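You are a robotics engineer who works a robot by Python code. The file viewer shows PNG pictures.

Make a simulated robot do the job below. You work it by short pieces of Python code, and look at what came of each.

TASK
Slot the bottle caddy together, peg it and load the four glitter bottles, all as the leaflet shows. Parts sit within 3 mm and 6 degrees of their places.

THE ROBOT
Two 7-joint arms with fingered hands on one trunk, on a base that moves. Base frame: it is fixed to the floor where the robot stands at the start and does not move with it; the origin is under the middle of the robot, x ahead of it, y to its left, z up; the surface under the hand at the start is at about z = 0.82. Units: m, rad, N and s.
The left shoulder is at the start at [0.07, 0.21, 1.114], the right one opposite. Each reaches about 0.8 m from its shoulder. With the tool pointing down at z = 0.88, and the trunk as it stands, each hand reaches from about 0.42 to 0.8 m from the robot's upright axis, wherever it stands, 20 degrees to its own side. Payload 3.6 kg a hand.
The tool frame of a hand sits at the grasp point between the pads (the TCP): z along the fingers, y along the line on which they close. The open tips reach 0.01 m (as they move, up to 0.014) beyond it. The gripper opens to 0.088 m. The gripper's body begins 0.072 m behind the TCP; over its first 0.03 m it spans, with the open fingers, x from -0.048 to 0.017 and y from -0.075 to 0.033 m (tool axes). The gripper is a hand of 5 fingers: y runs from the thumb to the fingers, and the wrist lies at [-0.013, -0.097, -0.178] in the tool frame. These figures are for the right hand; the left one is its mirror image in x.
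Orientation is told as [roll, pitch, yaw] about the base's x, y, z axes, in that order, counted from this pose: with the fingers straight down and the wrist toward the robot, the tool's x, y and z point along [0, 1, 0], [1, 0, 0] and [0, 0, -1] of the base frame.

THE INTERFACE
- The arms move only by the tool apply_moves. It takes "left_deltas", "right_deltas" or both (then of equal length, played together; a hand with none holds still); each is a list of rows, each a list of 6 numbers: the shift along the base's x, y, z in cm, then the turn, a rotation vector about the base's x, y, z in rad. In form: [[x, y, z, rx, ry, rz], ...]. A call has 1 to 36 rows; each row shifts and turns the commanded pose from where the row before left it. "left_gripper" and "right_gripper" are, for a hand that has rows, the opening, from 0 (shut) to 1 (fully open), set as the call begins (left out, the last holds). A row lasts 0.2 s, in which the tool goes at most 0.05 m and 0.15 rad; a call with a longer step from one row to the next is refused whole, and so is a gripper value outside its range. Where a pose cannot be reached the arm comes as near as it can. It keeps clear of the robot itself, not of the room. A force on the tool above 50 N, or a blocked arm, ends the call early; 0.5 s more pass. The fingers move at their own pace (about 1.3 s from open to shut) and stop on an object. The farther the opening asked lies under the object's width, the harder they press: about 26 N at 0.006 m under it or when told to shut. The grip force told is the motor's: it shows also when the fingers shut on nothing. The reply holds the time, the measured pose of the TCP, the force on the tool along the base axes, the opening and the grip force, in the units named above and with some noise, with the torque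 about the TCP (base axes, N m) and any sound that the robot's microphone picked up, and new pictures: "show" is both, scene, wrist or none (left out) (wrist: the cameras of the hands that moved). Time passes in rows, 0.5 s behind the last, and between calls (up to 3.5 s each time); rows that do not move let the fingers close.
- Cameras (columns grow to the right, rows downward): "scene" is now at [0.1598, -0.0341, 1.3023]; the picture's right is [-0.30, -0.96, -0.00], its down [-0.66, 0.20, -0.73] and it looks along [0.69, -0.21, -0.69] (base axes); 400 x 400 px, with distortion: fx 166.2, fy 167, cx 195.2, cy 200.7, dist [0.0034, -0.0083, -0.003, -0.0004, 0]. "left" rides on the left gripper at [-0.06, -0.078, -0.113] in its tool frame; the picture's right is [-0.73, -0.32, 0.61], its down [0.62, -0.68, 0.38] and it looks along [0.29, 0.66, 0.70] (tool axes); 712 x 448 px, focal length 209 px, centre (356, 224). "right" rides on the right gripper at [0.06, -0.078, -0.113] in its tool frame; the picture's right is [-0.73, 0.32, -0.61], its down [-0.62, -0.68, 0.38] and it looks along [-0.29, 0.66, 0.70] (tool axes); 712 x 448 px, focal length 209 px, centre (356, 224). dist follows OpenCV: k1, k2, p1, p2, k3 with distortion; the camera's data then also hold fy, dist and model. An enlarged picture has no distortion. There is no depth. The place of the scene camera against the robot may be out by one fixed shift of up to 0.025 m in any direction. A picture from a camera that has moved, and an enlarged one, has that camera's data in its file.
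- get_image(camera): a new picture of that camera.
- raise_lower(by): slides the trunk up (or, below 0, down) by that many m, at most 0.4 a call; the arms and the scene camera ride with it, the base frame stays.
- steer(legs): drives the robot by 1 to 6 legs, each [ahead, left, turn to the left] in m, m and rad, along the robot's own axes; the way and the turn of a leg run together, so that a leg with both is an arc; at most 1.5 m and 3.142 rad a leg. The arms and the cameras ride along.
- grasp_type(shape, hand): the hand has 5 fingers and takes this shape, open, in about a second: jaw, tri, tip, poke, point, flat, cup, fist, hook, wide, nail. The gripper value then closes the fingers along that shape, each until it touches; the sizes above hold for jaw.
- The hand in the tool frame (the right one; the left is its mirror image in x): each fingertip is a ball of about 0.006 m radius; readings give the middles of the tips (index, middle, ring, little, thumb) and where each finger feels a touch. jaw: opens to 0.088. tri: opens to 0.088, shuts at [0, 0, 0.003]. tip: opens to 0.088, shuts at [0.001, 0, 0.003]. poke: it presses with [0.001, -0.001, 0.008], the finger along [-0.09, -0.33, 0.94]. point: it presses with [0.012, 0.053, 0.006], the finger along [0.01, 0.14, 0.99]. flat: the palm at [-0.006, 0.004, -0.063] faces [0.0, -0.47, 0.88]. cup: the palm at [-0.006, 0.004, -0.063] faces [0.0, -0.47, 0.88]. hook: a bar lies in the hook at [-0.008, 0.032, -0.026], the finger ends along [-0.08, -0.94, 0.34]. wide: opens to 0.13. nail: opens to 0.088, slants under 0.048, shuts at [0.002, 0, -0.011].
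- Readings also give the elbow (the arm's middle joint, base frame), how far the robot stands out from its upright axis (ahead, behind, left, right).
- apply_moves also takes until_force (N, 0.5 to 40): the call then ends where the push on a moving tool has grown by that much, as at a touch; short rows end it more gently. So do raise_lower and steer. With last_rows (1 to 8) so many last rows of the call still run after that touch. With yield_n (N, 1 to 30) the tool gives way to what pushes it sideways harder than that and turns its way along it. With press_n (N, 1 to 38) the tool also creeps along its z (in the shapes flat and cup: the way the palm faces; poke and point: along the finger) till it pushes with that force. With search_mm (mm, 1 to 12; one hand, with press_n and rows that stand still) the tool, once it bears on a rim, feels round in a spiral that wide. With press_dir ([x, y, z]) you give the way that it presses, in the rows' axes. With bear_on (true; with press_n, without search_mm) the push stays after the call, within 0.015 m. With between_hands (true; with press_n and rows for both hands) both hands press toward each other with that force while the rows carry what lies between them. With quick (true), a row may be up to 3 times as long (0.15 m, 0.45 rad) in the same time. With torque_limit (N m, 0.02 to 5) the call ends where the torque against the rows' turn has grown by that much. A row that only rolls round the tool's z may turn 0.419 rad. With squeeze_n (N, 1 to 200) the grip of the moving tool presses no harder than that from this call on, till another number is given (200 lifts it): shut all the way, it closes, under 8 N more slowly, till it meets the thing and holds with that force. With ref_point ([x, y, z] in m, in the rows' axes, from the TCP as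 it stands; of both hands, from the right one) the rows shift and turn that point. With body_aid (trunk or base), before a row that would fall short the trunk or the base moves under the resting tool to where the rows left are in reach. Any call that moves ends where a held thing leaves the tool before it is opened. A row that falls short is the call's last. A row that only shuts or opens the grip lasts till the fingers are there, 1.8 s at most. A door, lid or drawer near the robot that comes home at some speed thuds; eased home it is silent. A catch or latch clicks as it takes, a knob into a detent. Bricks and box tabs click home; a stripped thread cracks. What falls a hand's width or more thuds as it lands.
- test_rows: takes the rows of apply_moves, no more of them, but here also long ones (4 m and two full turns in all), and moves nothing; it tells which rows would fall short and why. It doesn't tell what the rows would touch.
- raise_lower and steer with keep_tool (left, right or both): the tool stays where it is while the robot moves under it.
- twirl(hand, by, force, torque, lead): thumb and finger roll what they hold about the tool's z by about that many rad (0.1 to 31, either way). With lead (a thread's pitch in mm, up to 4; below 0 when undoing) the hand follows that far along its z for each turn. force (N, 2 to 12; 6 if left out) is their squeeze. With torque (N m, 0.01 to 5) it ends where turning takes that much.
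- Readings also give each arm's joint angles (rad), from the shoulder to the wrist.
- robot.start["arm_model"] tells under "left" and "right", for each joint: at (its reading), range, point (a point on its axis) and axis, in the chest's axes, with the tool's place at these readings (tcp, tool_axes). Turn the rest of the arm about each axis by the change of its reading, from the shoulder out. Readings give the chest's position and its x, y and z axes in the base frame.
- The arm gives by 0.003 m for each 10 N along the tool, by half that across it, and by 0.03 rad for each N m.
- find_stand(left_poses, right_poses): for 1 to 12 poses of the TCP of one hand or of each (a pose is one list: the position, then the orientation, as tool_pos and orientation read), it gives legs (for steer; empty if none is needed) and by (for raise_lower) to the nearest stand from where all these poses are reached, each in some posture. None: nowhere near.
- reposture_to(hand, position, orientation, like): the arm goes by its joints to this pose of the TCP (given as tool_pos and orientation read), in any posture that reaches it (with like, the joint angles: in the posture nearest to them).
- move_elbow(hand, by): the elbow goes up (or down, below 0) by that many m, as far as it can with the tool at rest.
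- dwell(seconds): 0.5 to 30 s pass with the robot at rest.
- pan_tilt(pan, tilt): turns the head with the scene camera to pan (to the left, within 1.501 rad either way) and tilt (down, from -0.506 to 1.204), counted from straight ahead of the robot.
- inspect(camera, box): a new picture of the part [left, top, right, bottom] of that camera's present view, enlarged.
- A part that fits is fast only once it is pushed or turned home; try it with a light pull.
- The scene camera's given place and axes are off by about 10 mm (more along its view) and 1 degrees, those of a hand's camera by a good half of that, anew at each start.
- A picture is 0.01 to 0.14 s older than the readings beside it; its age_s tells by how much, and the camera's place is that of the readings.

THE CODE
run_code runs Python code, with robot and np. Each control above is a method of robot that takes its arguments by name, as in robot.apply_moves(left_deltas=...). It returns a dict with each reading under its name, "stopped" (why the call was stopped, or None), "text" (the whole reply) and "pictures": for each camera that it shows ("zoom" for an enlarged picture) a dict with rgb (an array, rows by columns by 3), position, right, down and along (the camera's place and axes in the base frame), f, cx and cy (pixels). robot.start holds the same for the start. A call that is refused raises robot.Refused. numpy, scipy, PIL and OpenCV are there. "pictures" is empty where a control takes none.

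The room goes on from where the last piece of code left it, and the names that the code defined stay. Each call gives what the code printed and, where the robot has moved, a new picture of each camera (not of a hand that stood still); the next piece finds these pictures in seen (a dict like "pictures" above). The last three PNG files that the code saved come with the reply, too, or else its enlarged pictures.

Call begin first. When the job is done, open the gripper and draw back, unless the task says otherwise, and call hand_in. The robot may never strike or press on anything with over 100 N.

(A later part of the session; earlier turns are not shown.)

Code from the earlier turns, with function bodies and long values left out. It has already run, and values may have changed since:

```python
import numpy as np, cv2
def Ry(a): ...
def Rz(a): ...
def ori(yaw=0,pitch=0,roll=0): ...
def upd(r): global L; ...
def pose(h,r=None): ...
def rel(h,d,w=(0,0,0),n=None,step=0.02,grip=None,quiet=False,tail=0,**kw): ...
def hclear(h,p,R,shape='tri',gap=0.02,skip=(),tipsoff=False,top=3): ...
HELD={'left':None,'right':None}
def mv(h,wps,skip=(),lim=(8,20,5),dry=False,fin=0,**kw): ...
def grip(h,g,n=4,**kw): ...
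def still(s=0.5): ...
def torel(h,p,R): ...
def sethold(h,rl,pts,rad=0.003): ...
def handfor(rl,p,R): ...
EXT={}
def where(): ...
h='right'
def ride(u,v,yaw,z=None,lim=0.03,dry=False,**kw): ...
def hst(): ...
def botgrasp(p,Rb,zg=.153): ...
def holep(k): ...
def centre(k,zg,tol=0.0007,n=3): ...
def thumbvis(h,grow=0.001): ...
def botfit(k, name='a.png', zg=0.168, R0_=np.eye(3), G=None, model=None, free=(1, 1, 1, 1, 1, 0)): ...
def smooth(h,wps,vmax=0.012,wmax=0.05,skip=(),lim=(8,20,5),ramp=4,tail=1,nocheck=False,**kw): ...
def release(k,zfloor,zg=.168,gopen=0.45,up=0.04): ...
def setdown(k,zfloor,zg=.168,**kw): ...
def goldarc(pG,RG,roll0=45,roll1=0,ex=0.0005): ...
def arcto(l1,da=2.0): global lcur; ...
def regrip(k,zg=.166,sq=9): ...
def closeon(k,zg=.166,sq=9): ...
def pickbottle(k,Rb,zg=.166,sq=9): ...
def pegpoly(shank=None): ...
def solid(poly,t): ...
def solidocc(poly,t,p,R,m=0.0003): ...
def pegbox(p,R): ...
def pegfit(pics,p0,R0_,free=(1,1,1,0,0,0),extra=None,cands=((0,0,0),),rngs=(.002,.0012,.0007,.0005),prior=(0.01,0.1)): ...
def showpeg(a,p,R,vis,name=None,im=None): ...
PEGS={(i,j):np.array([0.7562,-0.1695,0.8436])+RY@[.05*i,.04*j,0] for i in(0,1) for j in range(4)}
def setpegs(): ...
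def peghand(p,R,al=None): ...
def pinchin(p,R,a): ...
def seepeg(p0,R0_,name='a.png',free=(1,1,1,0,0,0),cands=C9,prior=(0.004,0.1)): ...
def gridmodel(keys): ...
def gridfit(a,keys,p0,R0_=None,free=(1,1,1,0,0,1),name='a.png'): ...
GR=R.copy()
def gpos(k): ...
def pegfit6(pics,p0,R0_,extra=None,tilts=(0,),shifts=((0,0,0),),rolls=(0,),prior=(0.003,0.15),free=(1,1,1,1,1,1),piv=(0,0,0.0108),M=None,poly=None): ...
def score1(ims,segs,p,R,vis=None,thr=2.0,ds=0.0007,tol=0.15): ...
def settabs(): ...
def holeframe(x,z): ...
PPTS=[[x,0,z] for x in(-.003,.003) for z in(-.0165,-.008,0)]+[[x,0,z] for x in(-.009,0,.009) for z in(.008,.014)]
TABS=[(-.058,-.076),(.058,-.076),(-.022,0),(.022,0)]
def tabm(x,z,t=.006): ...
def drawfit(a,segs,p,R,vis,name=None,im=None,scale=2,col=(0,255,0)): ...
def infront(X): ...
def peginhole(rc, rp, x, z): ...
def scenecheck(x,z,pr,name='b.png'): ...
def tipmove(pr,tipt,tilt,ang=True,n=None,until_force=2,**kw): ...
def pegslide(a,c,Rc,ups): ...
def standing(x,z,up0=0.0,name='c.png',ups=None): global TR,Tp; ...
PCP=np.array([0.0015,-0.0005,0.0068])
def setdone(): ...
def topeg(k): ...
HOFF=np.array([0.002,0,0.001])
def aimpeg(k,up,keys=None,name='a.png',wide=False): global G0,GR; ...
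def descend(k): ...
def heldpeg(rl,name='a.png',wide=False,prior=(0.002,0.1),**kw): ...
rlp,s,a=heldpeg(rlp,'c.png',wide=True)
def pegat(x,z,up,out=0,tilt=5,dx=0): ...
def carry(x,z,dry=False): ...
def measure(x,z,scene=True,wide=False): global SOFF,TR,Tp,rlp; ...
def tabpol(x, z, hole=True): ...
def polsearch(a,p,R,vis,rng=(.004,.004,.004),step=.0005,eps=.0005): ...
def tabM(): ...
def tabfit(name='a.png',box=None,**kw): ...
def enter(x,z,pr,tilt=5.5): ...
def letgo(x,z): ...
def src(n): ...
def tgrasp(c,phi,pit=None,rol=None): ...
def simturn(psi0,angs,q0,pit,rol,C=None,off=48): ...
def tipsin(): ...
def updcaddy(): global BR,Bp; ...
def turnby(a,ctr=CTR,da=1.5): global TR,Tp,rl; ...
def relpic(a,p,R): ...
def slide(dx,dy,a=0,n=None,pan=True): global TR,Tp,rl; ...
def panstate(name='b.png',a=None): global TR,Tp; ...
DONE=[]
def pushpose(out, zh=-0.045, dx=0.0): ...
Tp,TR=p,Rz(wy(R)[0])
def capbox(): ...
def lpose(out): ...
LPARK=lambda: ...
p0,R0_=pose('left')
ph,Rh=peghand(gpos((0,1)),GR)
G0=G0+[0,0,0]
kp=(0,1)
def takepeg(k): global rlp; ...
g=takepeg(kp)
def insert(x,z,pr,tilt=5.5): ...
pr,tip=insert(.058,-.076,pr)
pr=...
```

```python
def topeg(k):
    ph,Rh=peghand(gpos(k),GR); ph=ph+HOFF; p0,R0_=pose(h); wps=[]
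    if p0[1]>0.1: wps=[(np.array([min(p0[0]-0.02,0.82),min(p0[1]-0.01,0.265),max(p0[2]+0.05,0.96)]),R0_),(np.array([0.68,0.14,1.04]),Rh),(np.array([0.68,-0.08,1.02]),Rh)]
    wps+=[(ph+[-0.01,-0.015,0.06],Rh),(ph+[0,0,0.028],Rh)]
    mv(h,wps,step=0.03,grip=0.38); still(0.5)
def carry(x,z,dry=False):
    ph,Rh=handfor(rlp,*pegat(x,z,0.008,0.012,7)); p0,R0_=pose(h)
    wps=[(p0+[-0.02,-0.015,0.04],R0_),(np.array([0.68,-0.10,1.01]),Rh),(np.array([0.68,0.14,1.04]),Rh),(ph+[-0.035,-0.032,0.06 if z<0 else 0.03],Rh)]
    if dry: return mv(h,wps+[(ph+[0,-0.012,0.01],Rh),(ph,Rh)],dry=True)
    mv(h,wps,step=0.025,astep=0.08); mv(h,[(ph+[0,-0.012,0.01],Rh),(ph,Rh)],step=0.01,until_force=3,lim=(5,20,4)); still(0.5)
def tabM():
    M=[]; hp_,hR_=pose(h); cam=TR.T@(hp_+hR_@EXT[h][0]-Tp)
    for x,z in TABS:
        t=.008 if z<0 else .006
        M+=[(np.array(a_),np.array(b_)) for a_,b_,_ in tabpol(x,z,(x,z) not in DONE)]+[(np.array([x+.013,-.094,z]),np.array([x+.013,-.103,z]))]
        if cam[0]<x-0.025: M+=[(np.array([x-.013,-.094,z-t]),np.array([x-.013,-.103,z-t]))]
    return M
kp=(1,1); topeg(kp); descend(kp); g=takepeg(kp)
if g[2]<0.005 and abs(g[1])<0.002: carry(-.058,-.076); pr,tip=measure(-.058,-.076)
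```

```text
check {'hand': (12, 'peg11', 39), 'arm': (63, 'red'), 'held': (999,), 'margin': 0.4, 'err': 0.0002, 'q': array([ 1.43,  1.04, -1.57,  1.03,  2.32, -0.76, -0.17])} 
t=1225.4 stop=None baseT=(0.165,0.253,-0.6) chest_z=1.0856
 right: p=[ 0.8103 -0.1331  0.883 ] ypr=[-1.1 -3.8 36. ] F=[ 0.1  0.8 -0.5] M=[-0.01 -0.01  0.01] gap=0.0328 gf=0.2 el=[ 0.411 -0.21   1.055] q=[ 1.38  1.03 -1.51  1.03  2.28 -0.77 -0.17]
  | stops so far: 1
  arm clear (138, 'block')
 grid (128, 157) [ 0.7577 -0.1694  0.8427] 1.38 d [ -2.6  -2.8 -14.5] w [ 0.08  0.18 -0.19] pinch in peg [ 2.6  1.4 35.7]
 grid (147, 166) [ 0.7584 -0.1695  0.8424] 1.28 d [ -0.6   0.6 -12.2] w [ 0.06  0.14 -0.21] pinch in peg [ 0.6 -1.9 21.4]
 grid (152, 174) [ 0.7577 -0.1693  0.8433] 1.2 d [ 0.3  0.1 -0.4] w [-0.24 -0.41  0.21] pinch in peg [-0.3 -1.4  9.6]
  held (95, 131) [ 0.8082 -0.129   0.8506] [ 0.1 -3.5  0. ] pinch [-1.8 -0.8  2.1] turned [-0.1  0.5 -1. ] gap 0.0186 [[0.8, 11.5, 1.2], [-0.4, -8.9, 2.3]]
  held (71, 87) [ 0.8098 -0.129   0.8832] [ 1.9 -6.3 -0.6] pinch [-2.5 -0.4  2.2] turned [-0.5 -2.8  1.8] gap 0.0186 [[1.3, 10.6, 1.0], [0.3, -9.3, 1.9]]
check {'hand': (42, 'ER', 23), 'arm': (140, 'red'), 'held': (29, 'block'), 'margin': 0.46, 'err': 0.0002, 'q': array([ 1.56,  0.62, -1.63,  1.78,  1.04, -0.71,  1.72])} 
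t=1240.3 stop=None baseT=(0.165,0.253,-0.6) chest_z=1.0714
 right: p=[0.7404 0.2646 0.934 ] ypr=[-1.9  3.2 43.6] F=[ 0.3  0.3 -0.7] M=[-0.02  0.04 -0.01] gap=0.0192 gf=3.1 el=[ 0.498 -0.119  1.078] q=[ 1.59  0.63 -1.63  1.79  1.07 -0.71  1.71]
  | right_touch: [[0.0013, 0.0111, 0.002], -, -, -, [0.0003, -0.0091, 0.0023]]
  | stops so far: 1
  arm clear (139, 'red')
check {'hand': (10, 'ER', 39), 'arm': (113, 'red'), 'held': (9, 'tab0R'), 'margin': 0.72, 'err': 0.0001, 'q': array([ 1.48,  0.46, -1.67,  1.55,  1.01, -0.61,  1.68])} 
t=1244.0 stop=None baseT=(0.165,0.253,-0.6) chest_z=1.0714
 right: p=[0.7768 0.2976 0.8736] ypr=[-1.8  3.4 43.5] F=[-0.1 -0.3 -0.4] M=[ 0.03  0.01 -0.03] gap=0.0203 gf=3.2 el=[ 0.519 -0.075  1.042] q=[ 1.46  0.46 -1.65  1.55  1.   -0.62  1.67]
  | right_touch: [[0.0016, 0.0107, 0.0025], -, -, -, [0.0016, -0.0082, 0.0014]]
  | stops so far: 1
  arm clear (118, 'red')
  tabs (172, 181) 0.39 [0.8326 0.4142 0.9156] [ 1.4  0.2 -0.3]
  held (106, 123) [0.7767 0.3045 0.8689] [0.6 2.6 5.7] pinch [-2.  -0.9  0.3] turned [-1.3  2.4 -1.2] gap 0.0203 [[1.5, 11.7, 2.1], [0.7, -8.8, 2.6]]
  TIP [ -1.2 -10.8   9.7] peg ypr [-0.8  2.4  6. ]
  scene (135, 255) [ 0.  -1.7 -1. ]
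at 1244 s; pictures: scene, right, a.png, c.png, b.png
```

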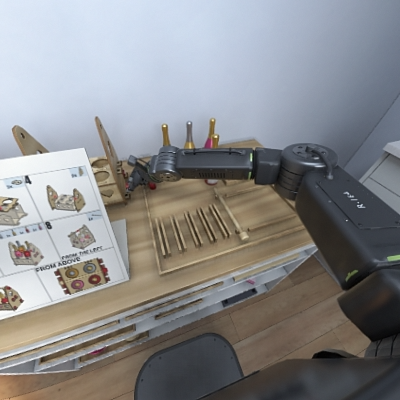

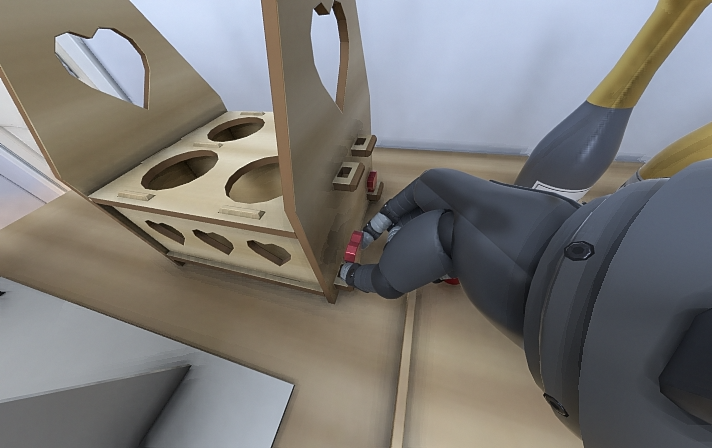

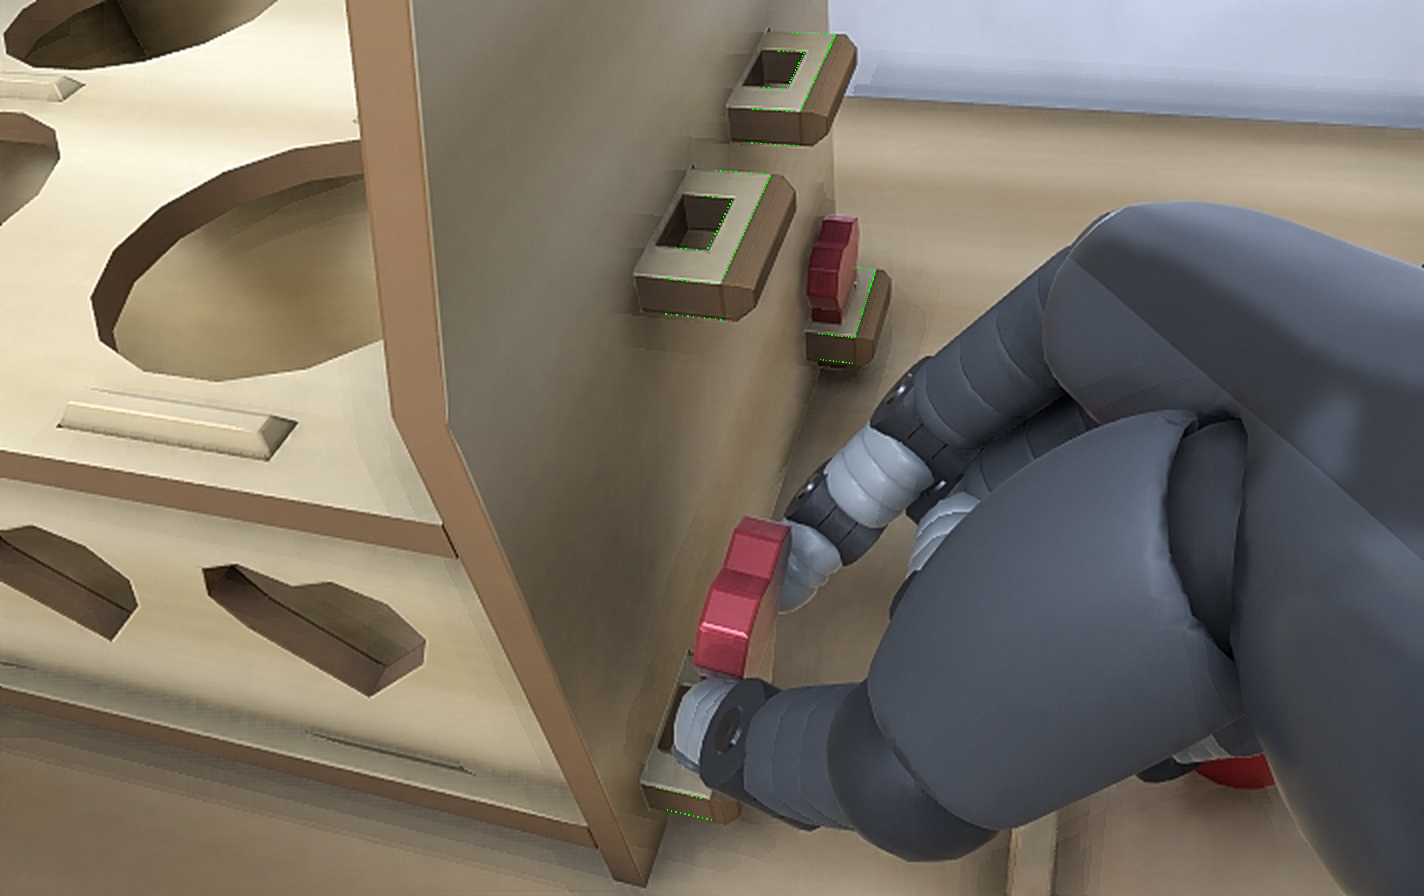

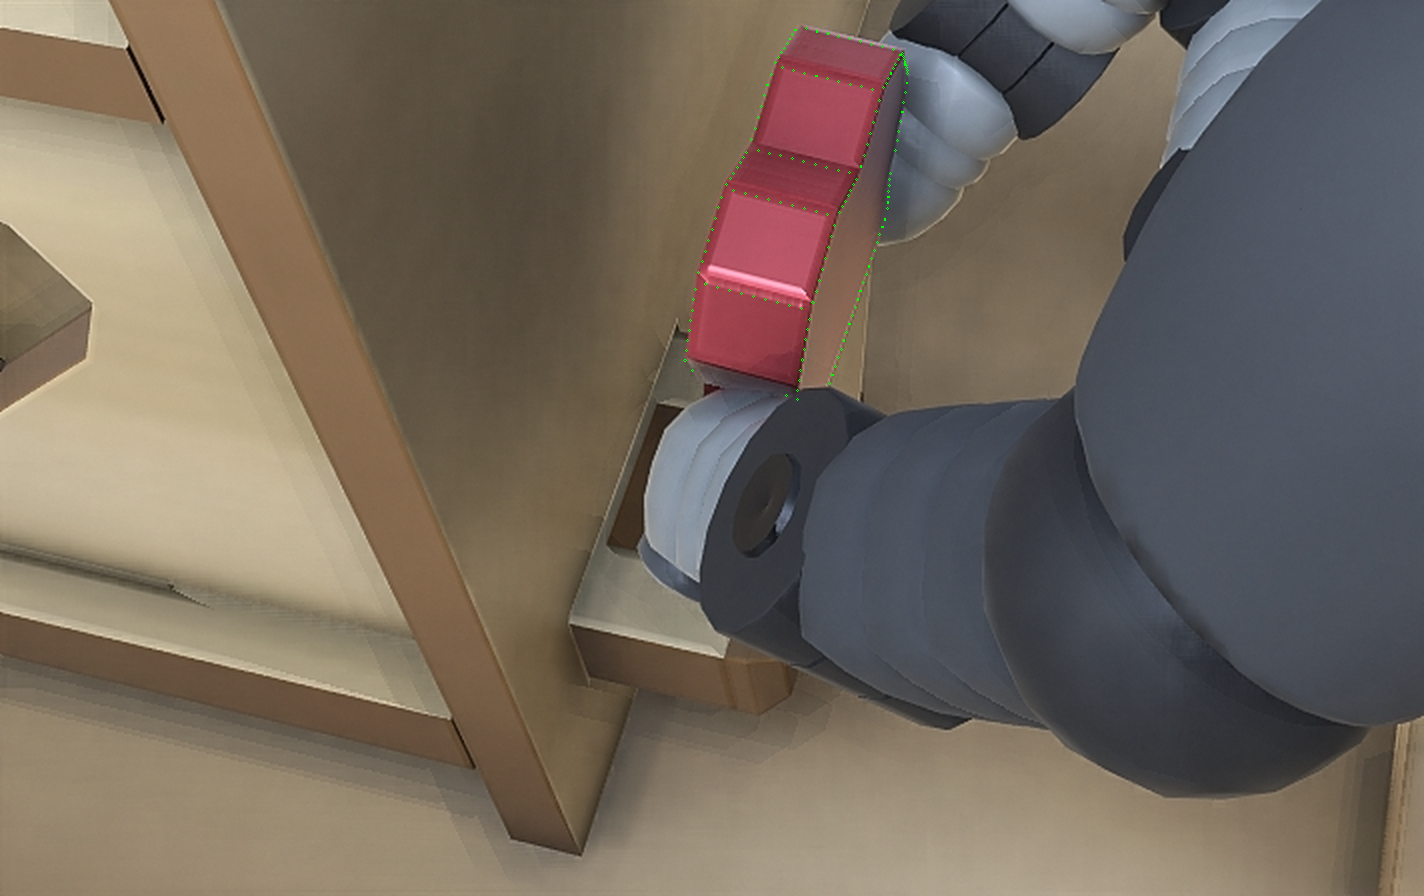

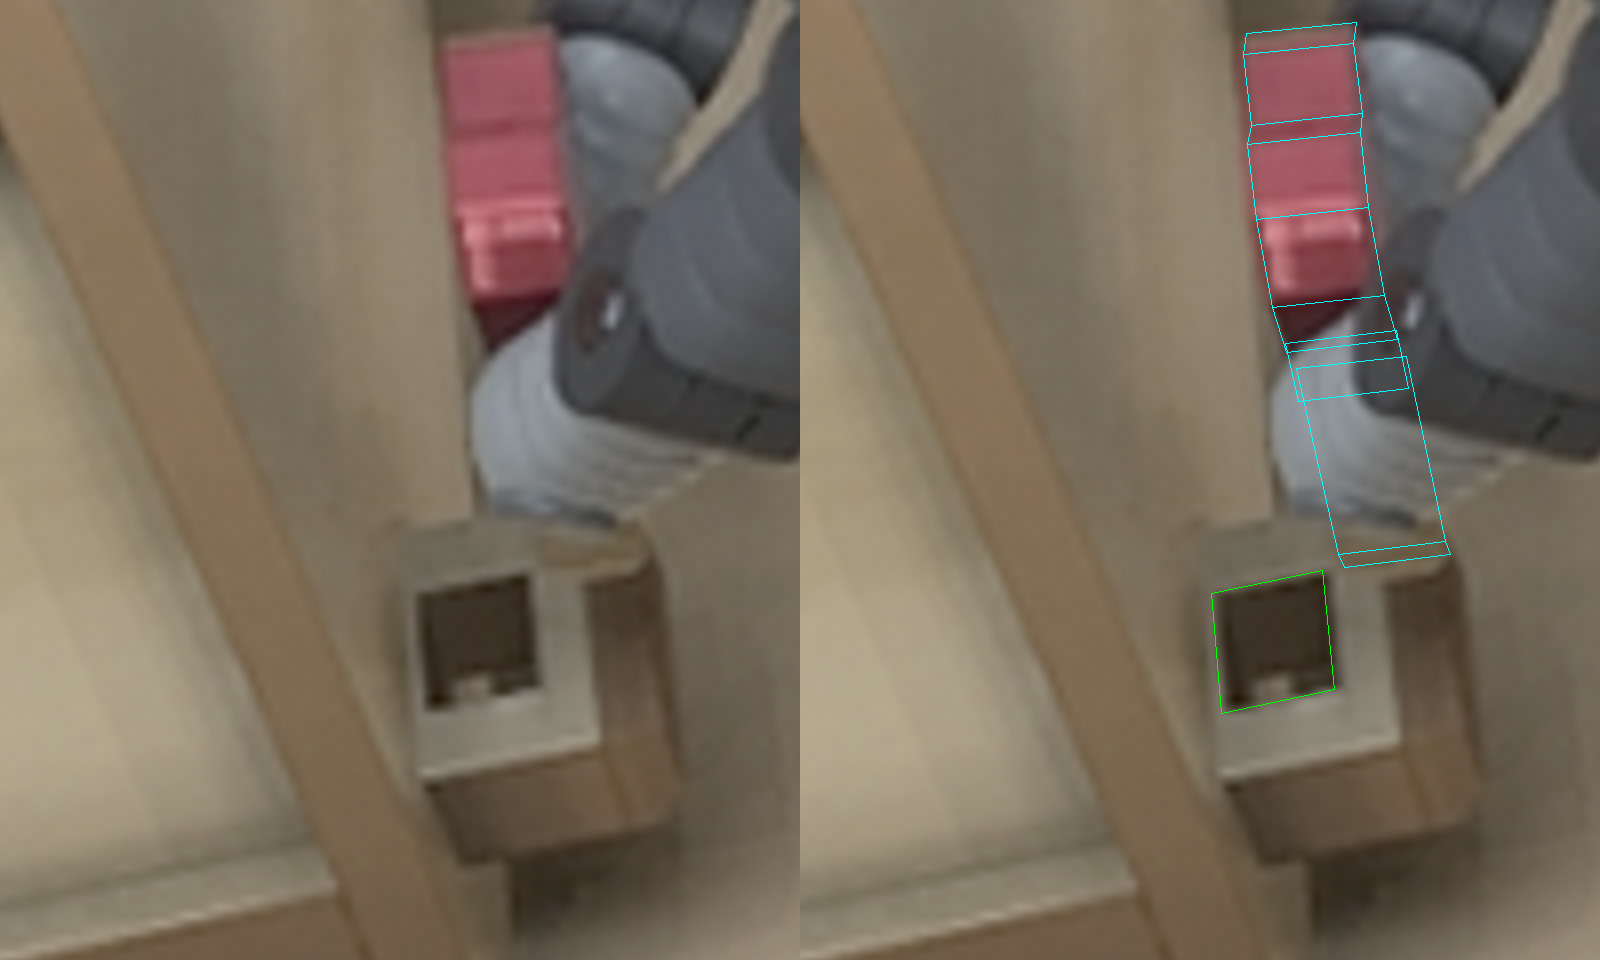

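```python
ph,Rh=handfor(rlp,*pegat(-.058,-.076,-0.011,0,5.5))
for d in([0,0,0],[0,-.008,.007],[0,-.03,.03]): print(hclear(h,ph+d,Rh,'tip',0.032,tipsoff=True,skip=('ER','caddy','tab0R','tab1R','tab2R','tab3R')))
def letgo(x,z):
    grip(h,0.36,n=4,quiet=True); HELD[h]=None
    rel(h,TR@[0,-0.008,0.007],n=3,until_force=2,quiet=True); hst()
    rel(h,TR@[-0.004,-0.022,0.022],n=3,tail=3,until_force=2,quiet=True); hst()
    DONE.append((x,z)); setdone()
    pr=standing(x,z,0.002,ups=np.arange(0,.0101,.002)); scenecheck(x,z,pr); return pr
assert hclear(h,ph+[0,-.008,.007],Rh,'tip',0.032,tipsoff=True,skip=('ER','caddy','tab0R','tab1R','tab2R','tab3R'))[0][0]>8
pr,tip=insert(-.058,-.076,pr)
if tip[2]<-0.007: pr=letgo(-.058,-.076)
```

```text
[(16, 'cap', 35), (19, 'tray', 35), (66, 'leaf', 3)]
[(16, 'cap', 35), (26, 'tray', 35), (68, 'leaf', 3)]
[(36, 'cap', 35), (49, 'tray', 35), (76, 'leaf', 3)]
  hand [0.7758 0.3082 0.8667] [-0.7  1.3 43.4] F [ 0.27 -0.13 -0.47] 
  tabs (168, 169) 0.39 [0.8337 0.4141 0.9159] [ 1.4  0.  -0.2]
  held (104, 147) [0.778  0.3141 0.8621] [2.  4.6 5.5] pinch [-1.5 -1.   0.4] turned [0.1 4.3 0.1] gap 0.0202 [[1.6, 11.4, 2.0], [1.4, -8.3, 1.9]]
  TIP [-1.6 -1.3  3. ] peg ypr [0.7 4.5 5.7]
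  hand [0.7744 0.3085 0.866 ] [-1.4 -3.5 43.3] F [-0.01 -0.34  0.43] 
  hand [0.7766 0.3083 0.8618] [-1.4 -3.5 43.3] F [-0.13 -0.5   0.29] 
  tabs (167, 171) 0.4 [0.8322 0.4146 0.9156] [ 1.4  0.1 -0.2]
  held (100, 115) [0.7758 0.3156 0.8549] [ 1.2 -2.4  5. ] pinch [-1.1 -0.6  0.6] turned [-0.3 -2.2  0.1] gap 0.0179 [[-0.1, 10.0, 2.8], [-0.4, -9.3, 2.6]]
  TIP [ 0.  -0.2 -4.1] peg ypr [-0.3 -2.5  5.2]
  hand [0.7745 0.3096 0.8549] [-1.4 -3.5 43.3] F [ 0.37 -1.22  0.58] 
  tabs (171, 175) 0.38 [0.8329 0.4145 0.9164] [ 1.4  0.  -0.2]
  held (112, 129) [0.7763 0.3159 0.8499] [ 1.7 -2.   5.8] pinch [-1.3 -0.5  0.4] turned [0.8 0.6 0.5] gap 0.0184 [[0.1, 10.5, 2.6], [1.3, -11.6, 4.2]]
  TIP [-0.2  0.4 -9.8] peg ypr [ 0.3 -2.   6. ]
  scene (119, 255) [ 0.  -1.7 -1.8]
  hand [0.7753 0.3002 0.86  ] [-1.4 -3.5 43.3] F [-0.52 -0.56 -0.7 ] 
  hand [0.7708 0.2791 0.8827] [-1.5 -3.7 43.3] F [0.05 0.21 0.09] 
  tabs (199, 209) 0.38 [0.8327 0.4141 0.9164] [ 1.4  0.  -0.3]
  standing (90, 167) [ 0.1 -0.1 -0. ] [ 0.6 -0.6 -0. ]
  scene (103, 170) [ 0.  -1.2 -1.6]
at 1257 s; pictures: scene, right, a.png, c.png, b.png
```

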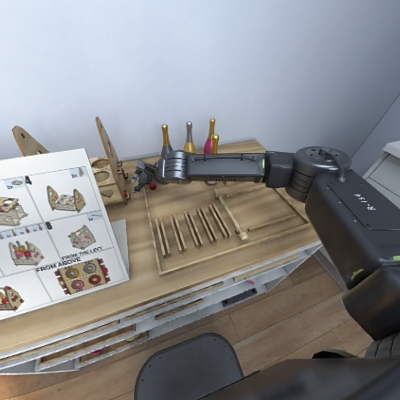

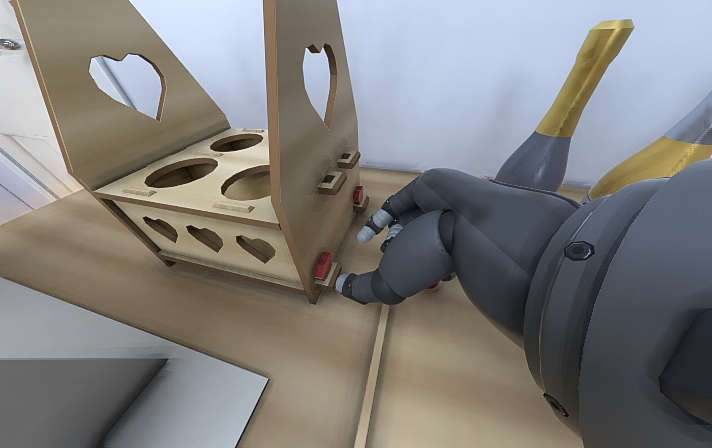

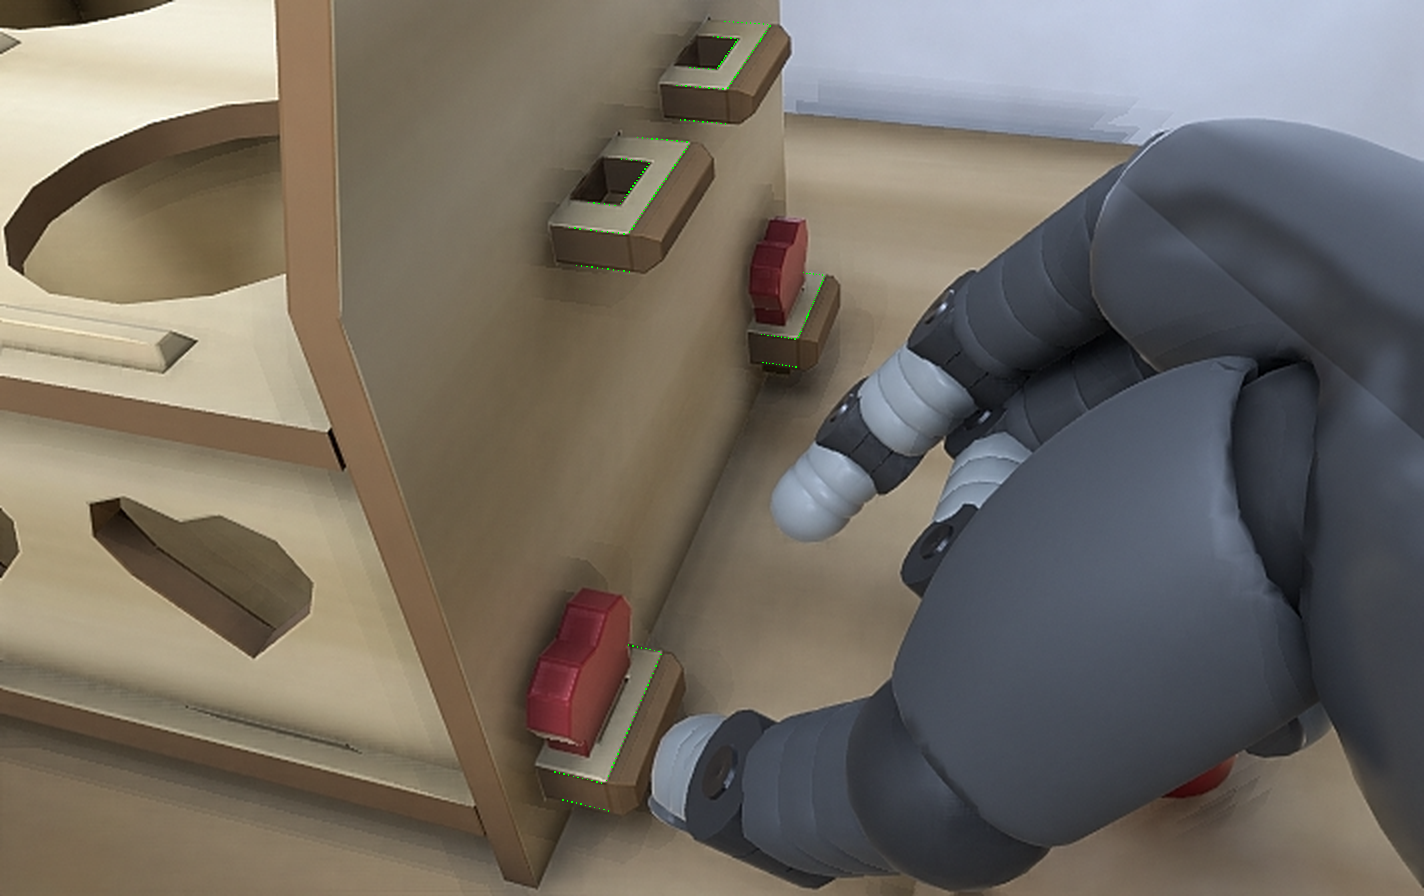

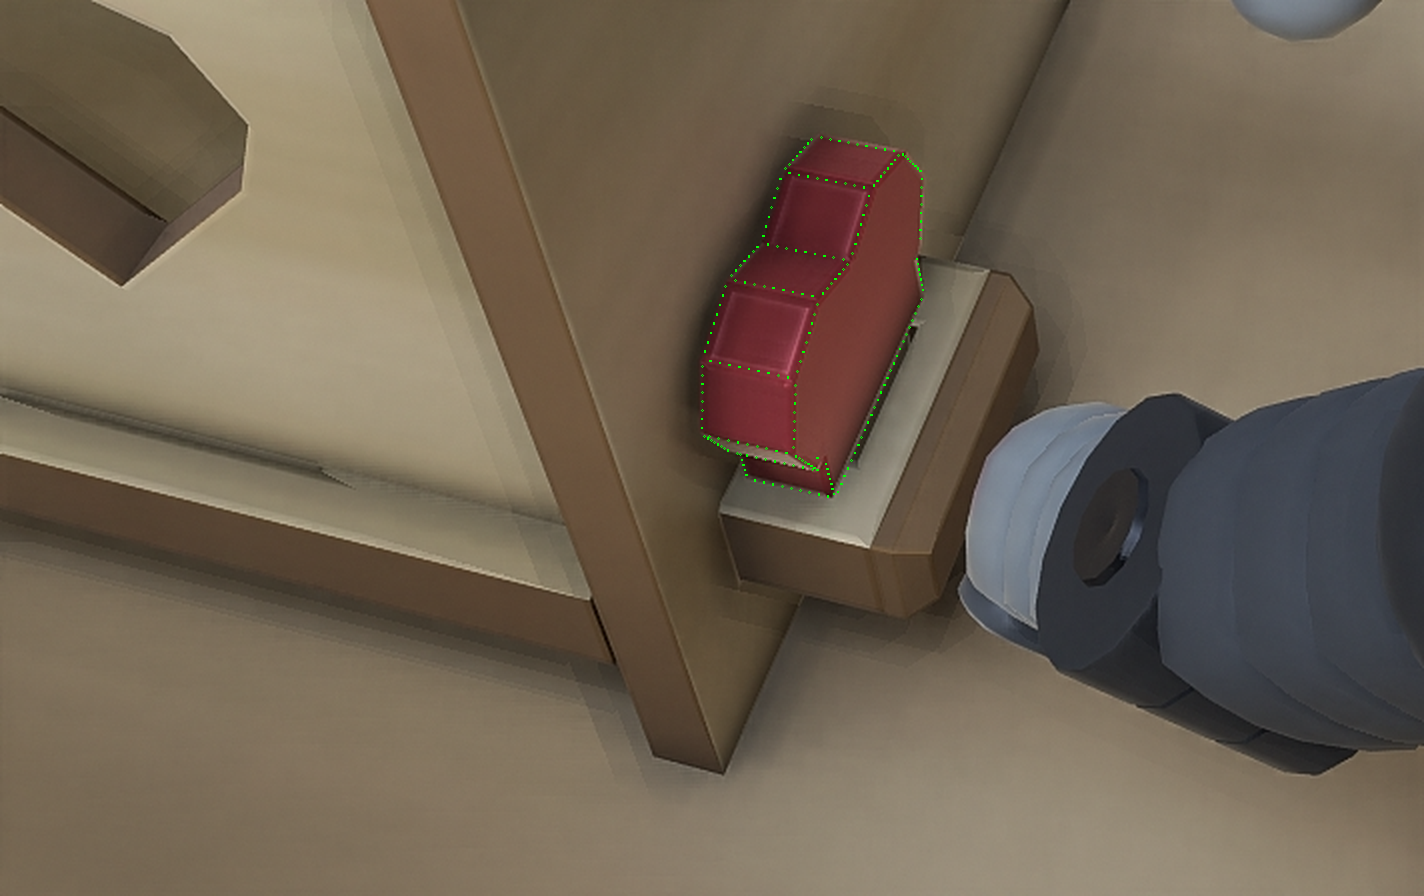

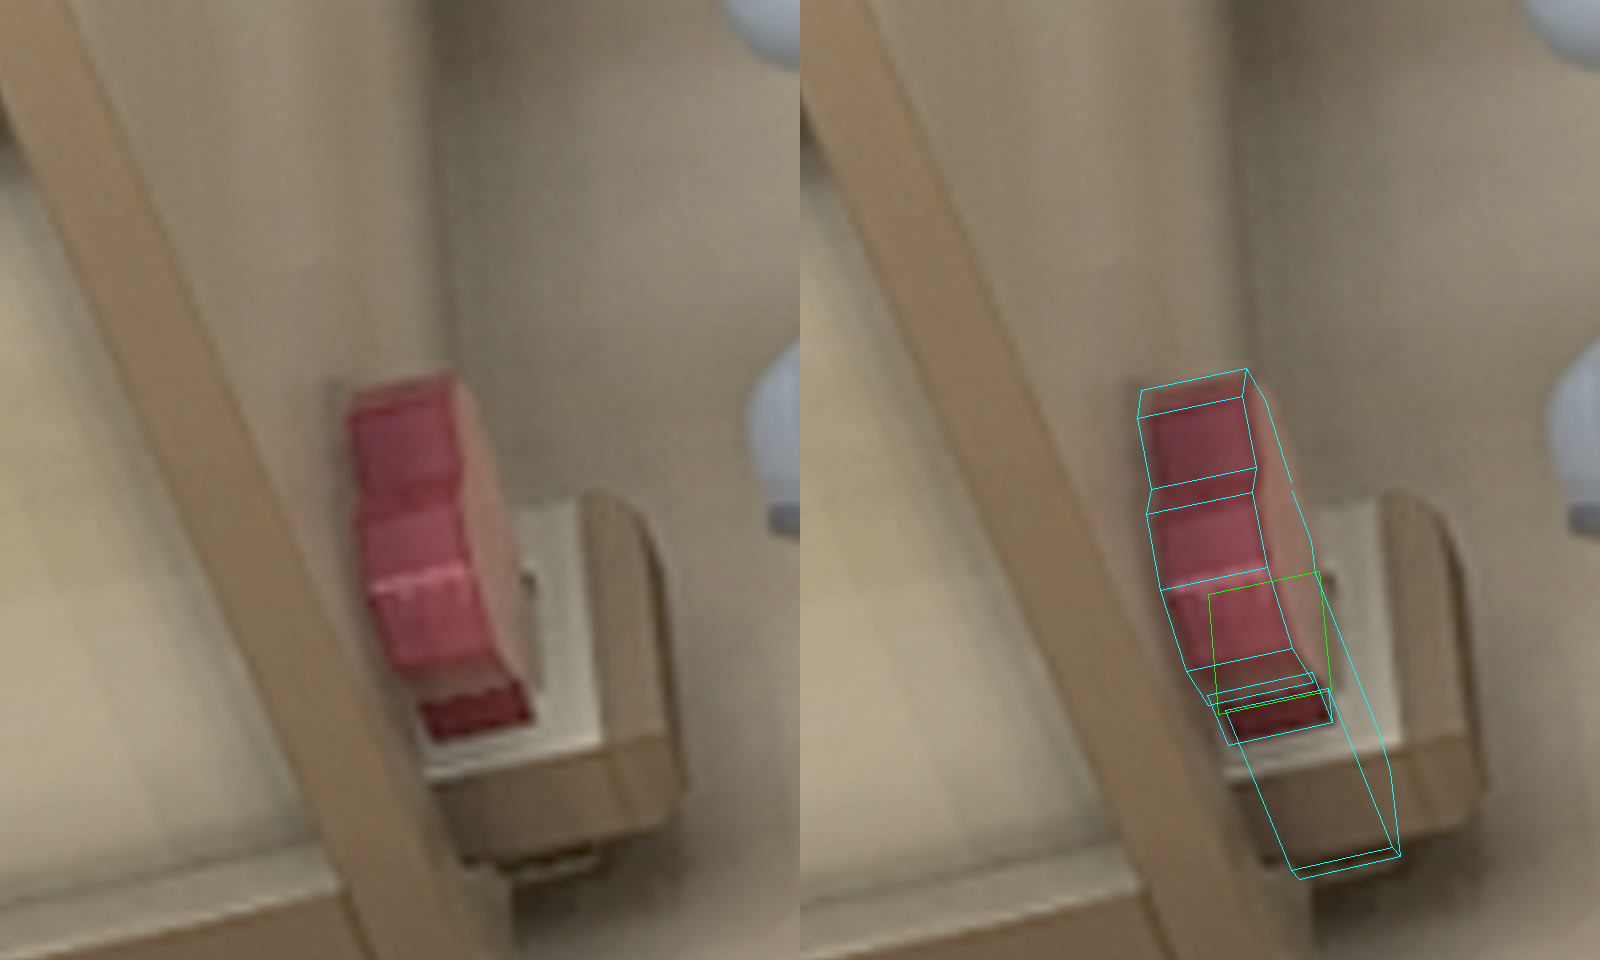

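```python
kp=(0,2); topeg(kp); descend(kp); g=takepeg(kp)
if g[2]<0.005 and abs(g[1])<0.002: carry(.022,0); pr,tip=measure(.022,0)
```

```text
check {'hand': (13, 'peg02', 39), 'arm': (122, 'red'), 'held': (999,), 'margin': 0.41, 'err': 0.0002, 'q': array([ 1.49,  1.24, -1.64,  1.46,  2.12, -0.61,  0.11])} 
t=1263.1 stop=None baseT=(0.165,0.253,-0.6) chest_z=1.0832
 right: p=[ 0.7584 -0.0961  0.8864] ypr=[-1.6 -3.4 36. ] F=[-0.4  0.4  0.3] M=[0.02 0.03 0.01] gap=0.033 gf=0.3 el=[ 0.362 -0.242  1.061] q=[ 1.4   1.23 -1.55  1.44  2.08 -0.62  0.12]
  | stops so far: 1
  arm clear (142, 'tray')
 grid (68, 85) [ 0.7583 -0.1682  0.8429] 1.41 d [ -2.9  -0.3 -17.4] w [ 0.02 -0.31  0.35] pinch in peg [ 2.9 -1.1 38.6]
 grid (73, 94) [ 0.7569 -0.1699  0.8442] 1.42 d [ -0.3  -0.3 -12.1] w [ 0.19  0.11 -0.2 ] pinch in peg [ 0.3 -1.  21.3]
 grid (88, 106) [ 0.7582 -0.1689  0.8429] 1.35 d [-0.  -0.3  0.5] w [ 0.18  0.15 -0.28] pinch in peg [ 0.  -1.   8.6]
  held (116, 137) [ 0.7572 -0.0887  0.8498] [-0.8 -2.5 -1. ] pinch [-0.9 -1.5  2.1] turned [-1.2  1.6 -2.2] gap 0.0161 [[0.6, 9.1, 2.2], [-0.8, -11.8, 4.2]]
  held (111, 126) [ 0.7568 -0.0898  0.8828] [ 1.6 -6.1 -2.3] pinch [-0.7 -0.9  2. ] turned [-1.  -3.7  2.3] gap 0.0158 [[0.6, 8.9, 2.7], [-0.4, -11.0, 2.3]]
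check {'hand': (38, 'peg12', 23), 'arm': (109, 'red'), 'held': (28, 'block'), 'margin': 0.46, 'err': 0.0002, 'q': array([ 1.59,  0.47, -1.54,  1.36,  1.43, -0.68,  1.26])} 
t=1277.3 stop=None baseT=(0.165,0.253,-0.6) chest_z=1.0769
 right: p=[0.8229 0.2659 0.9786] ypr=[-0.8  3.  45.3] F=[ 0.4 -0.2  0.5] M=[ 0.01  0.01 -0.01] gap=0.0184 gf=2.4 el=[ 0.521 -0.075  1.08 ] q=[ 1.59  0.47 -1.52  1.36  1.43 -0.7   1.25]
  | right_touch: [[0.0004, 0.0084, 0.0029], -, -, -, [0.0, -0.0101, 0.0022]]
  | stops so far: 1
  arm clear (107, 'red')
check {'hand': (11, 'ER', 39), 'arm': (95, 'red'), 'held': (8, 'tab3R'), 'margin': 0.7, 'err': 0.0001, 'q': array([ 1.53,  0.29, -1.52,  1.1 ,  1.48, -0.65,  1.12])} 
t=1280.3 stop=None baseT=(0.165,0.253,-0.6) chest_z=1.0715
 right: p=[0.8571 0.2958 0.9494] ypr=[-1.1  2.5 45. ] F=[-0.4 -0.8 -0.4] M=[-0.02 -0.02  0.01] gap=0.0184 gf=2.5 el=[ 0.54  -0.026  1.067] q=[ 1.57  0.3  -1.56  1.11  1.5  -0.64  1.13]
  | right_touch: [[-0.0003, 0.009, 0.0029], -, -, -, [-0.0002, -0.0095, 0.0024]]
  | stops so far: 1
  arm clear (100, 'red')
  tabs (90, 114) 0.4 [0.8322 0.4156 0.9159] [ 1.6  0.  -0.1]
  held (114, 133) [0.8571 0.3047 0.9433] [ 2.2 -0.9  4.8] pinch [-0.3 -1.   2. ] turned [-2.2 -0.6  1.2] gap 0.0159 [[1.5, 7.9, 2.3], [0.5, -10.3, 2.6]]
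  TIP [  0.  -14.6   8.2] peg ypr [ 0.5 -0.9  4.9]
  scene (155, 170) [ 0.  -2.5 -1.1]
at 1281 s; pictures: scene, right, a.png, c.png, b.png
```

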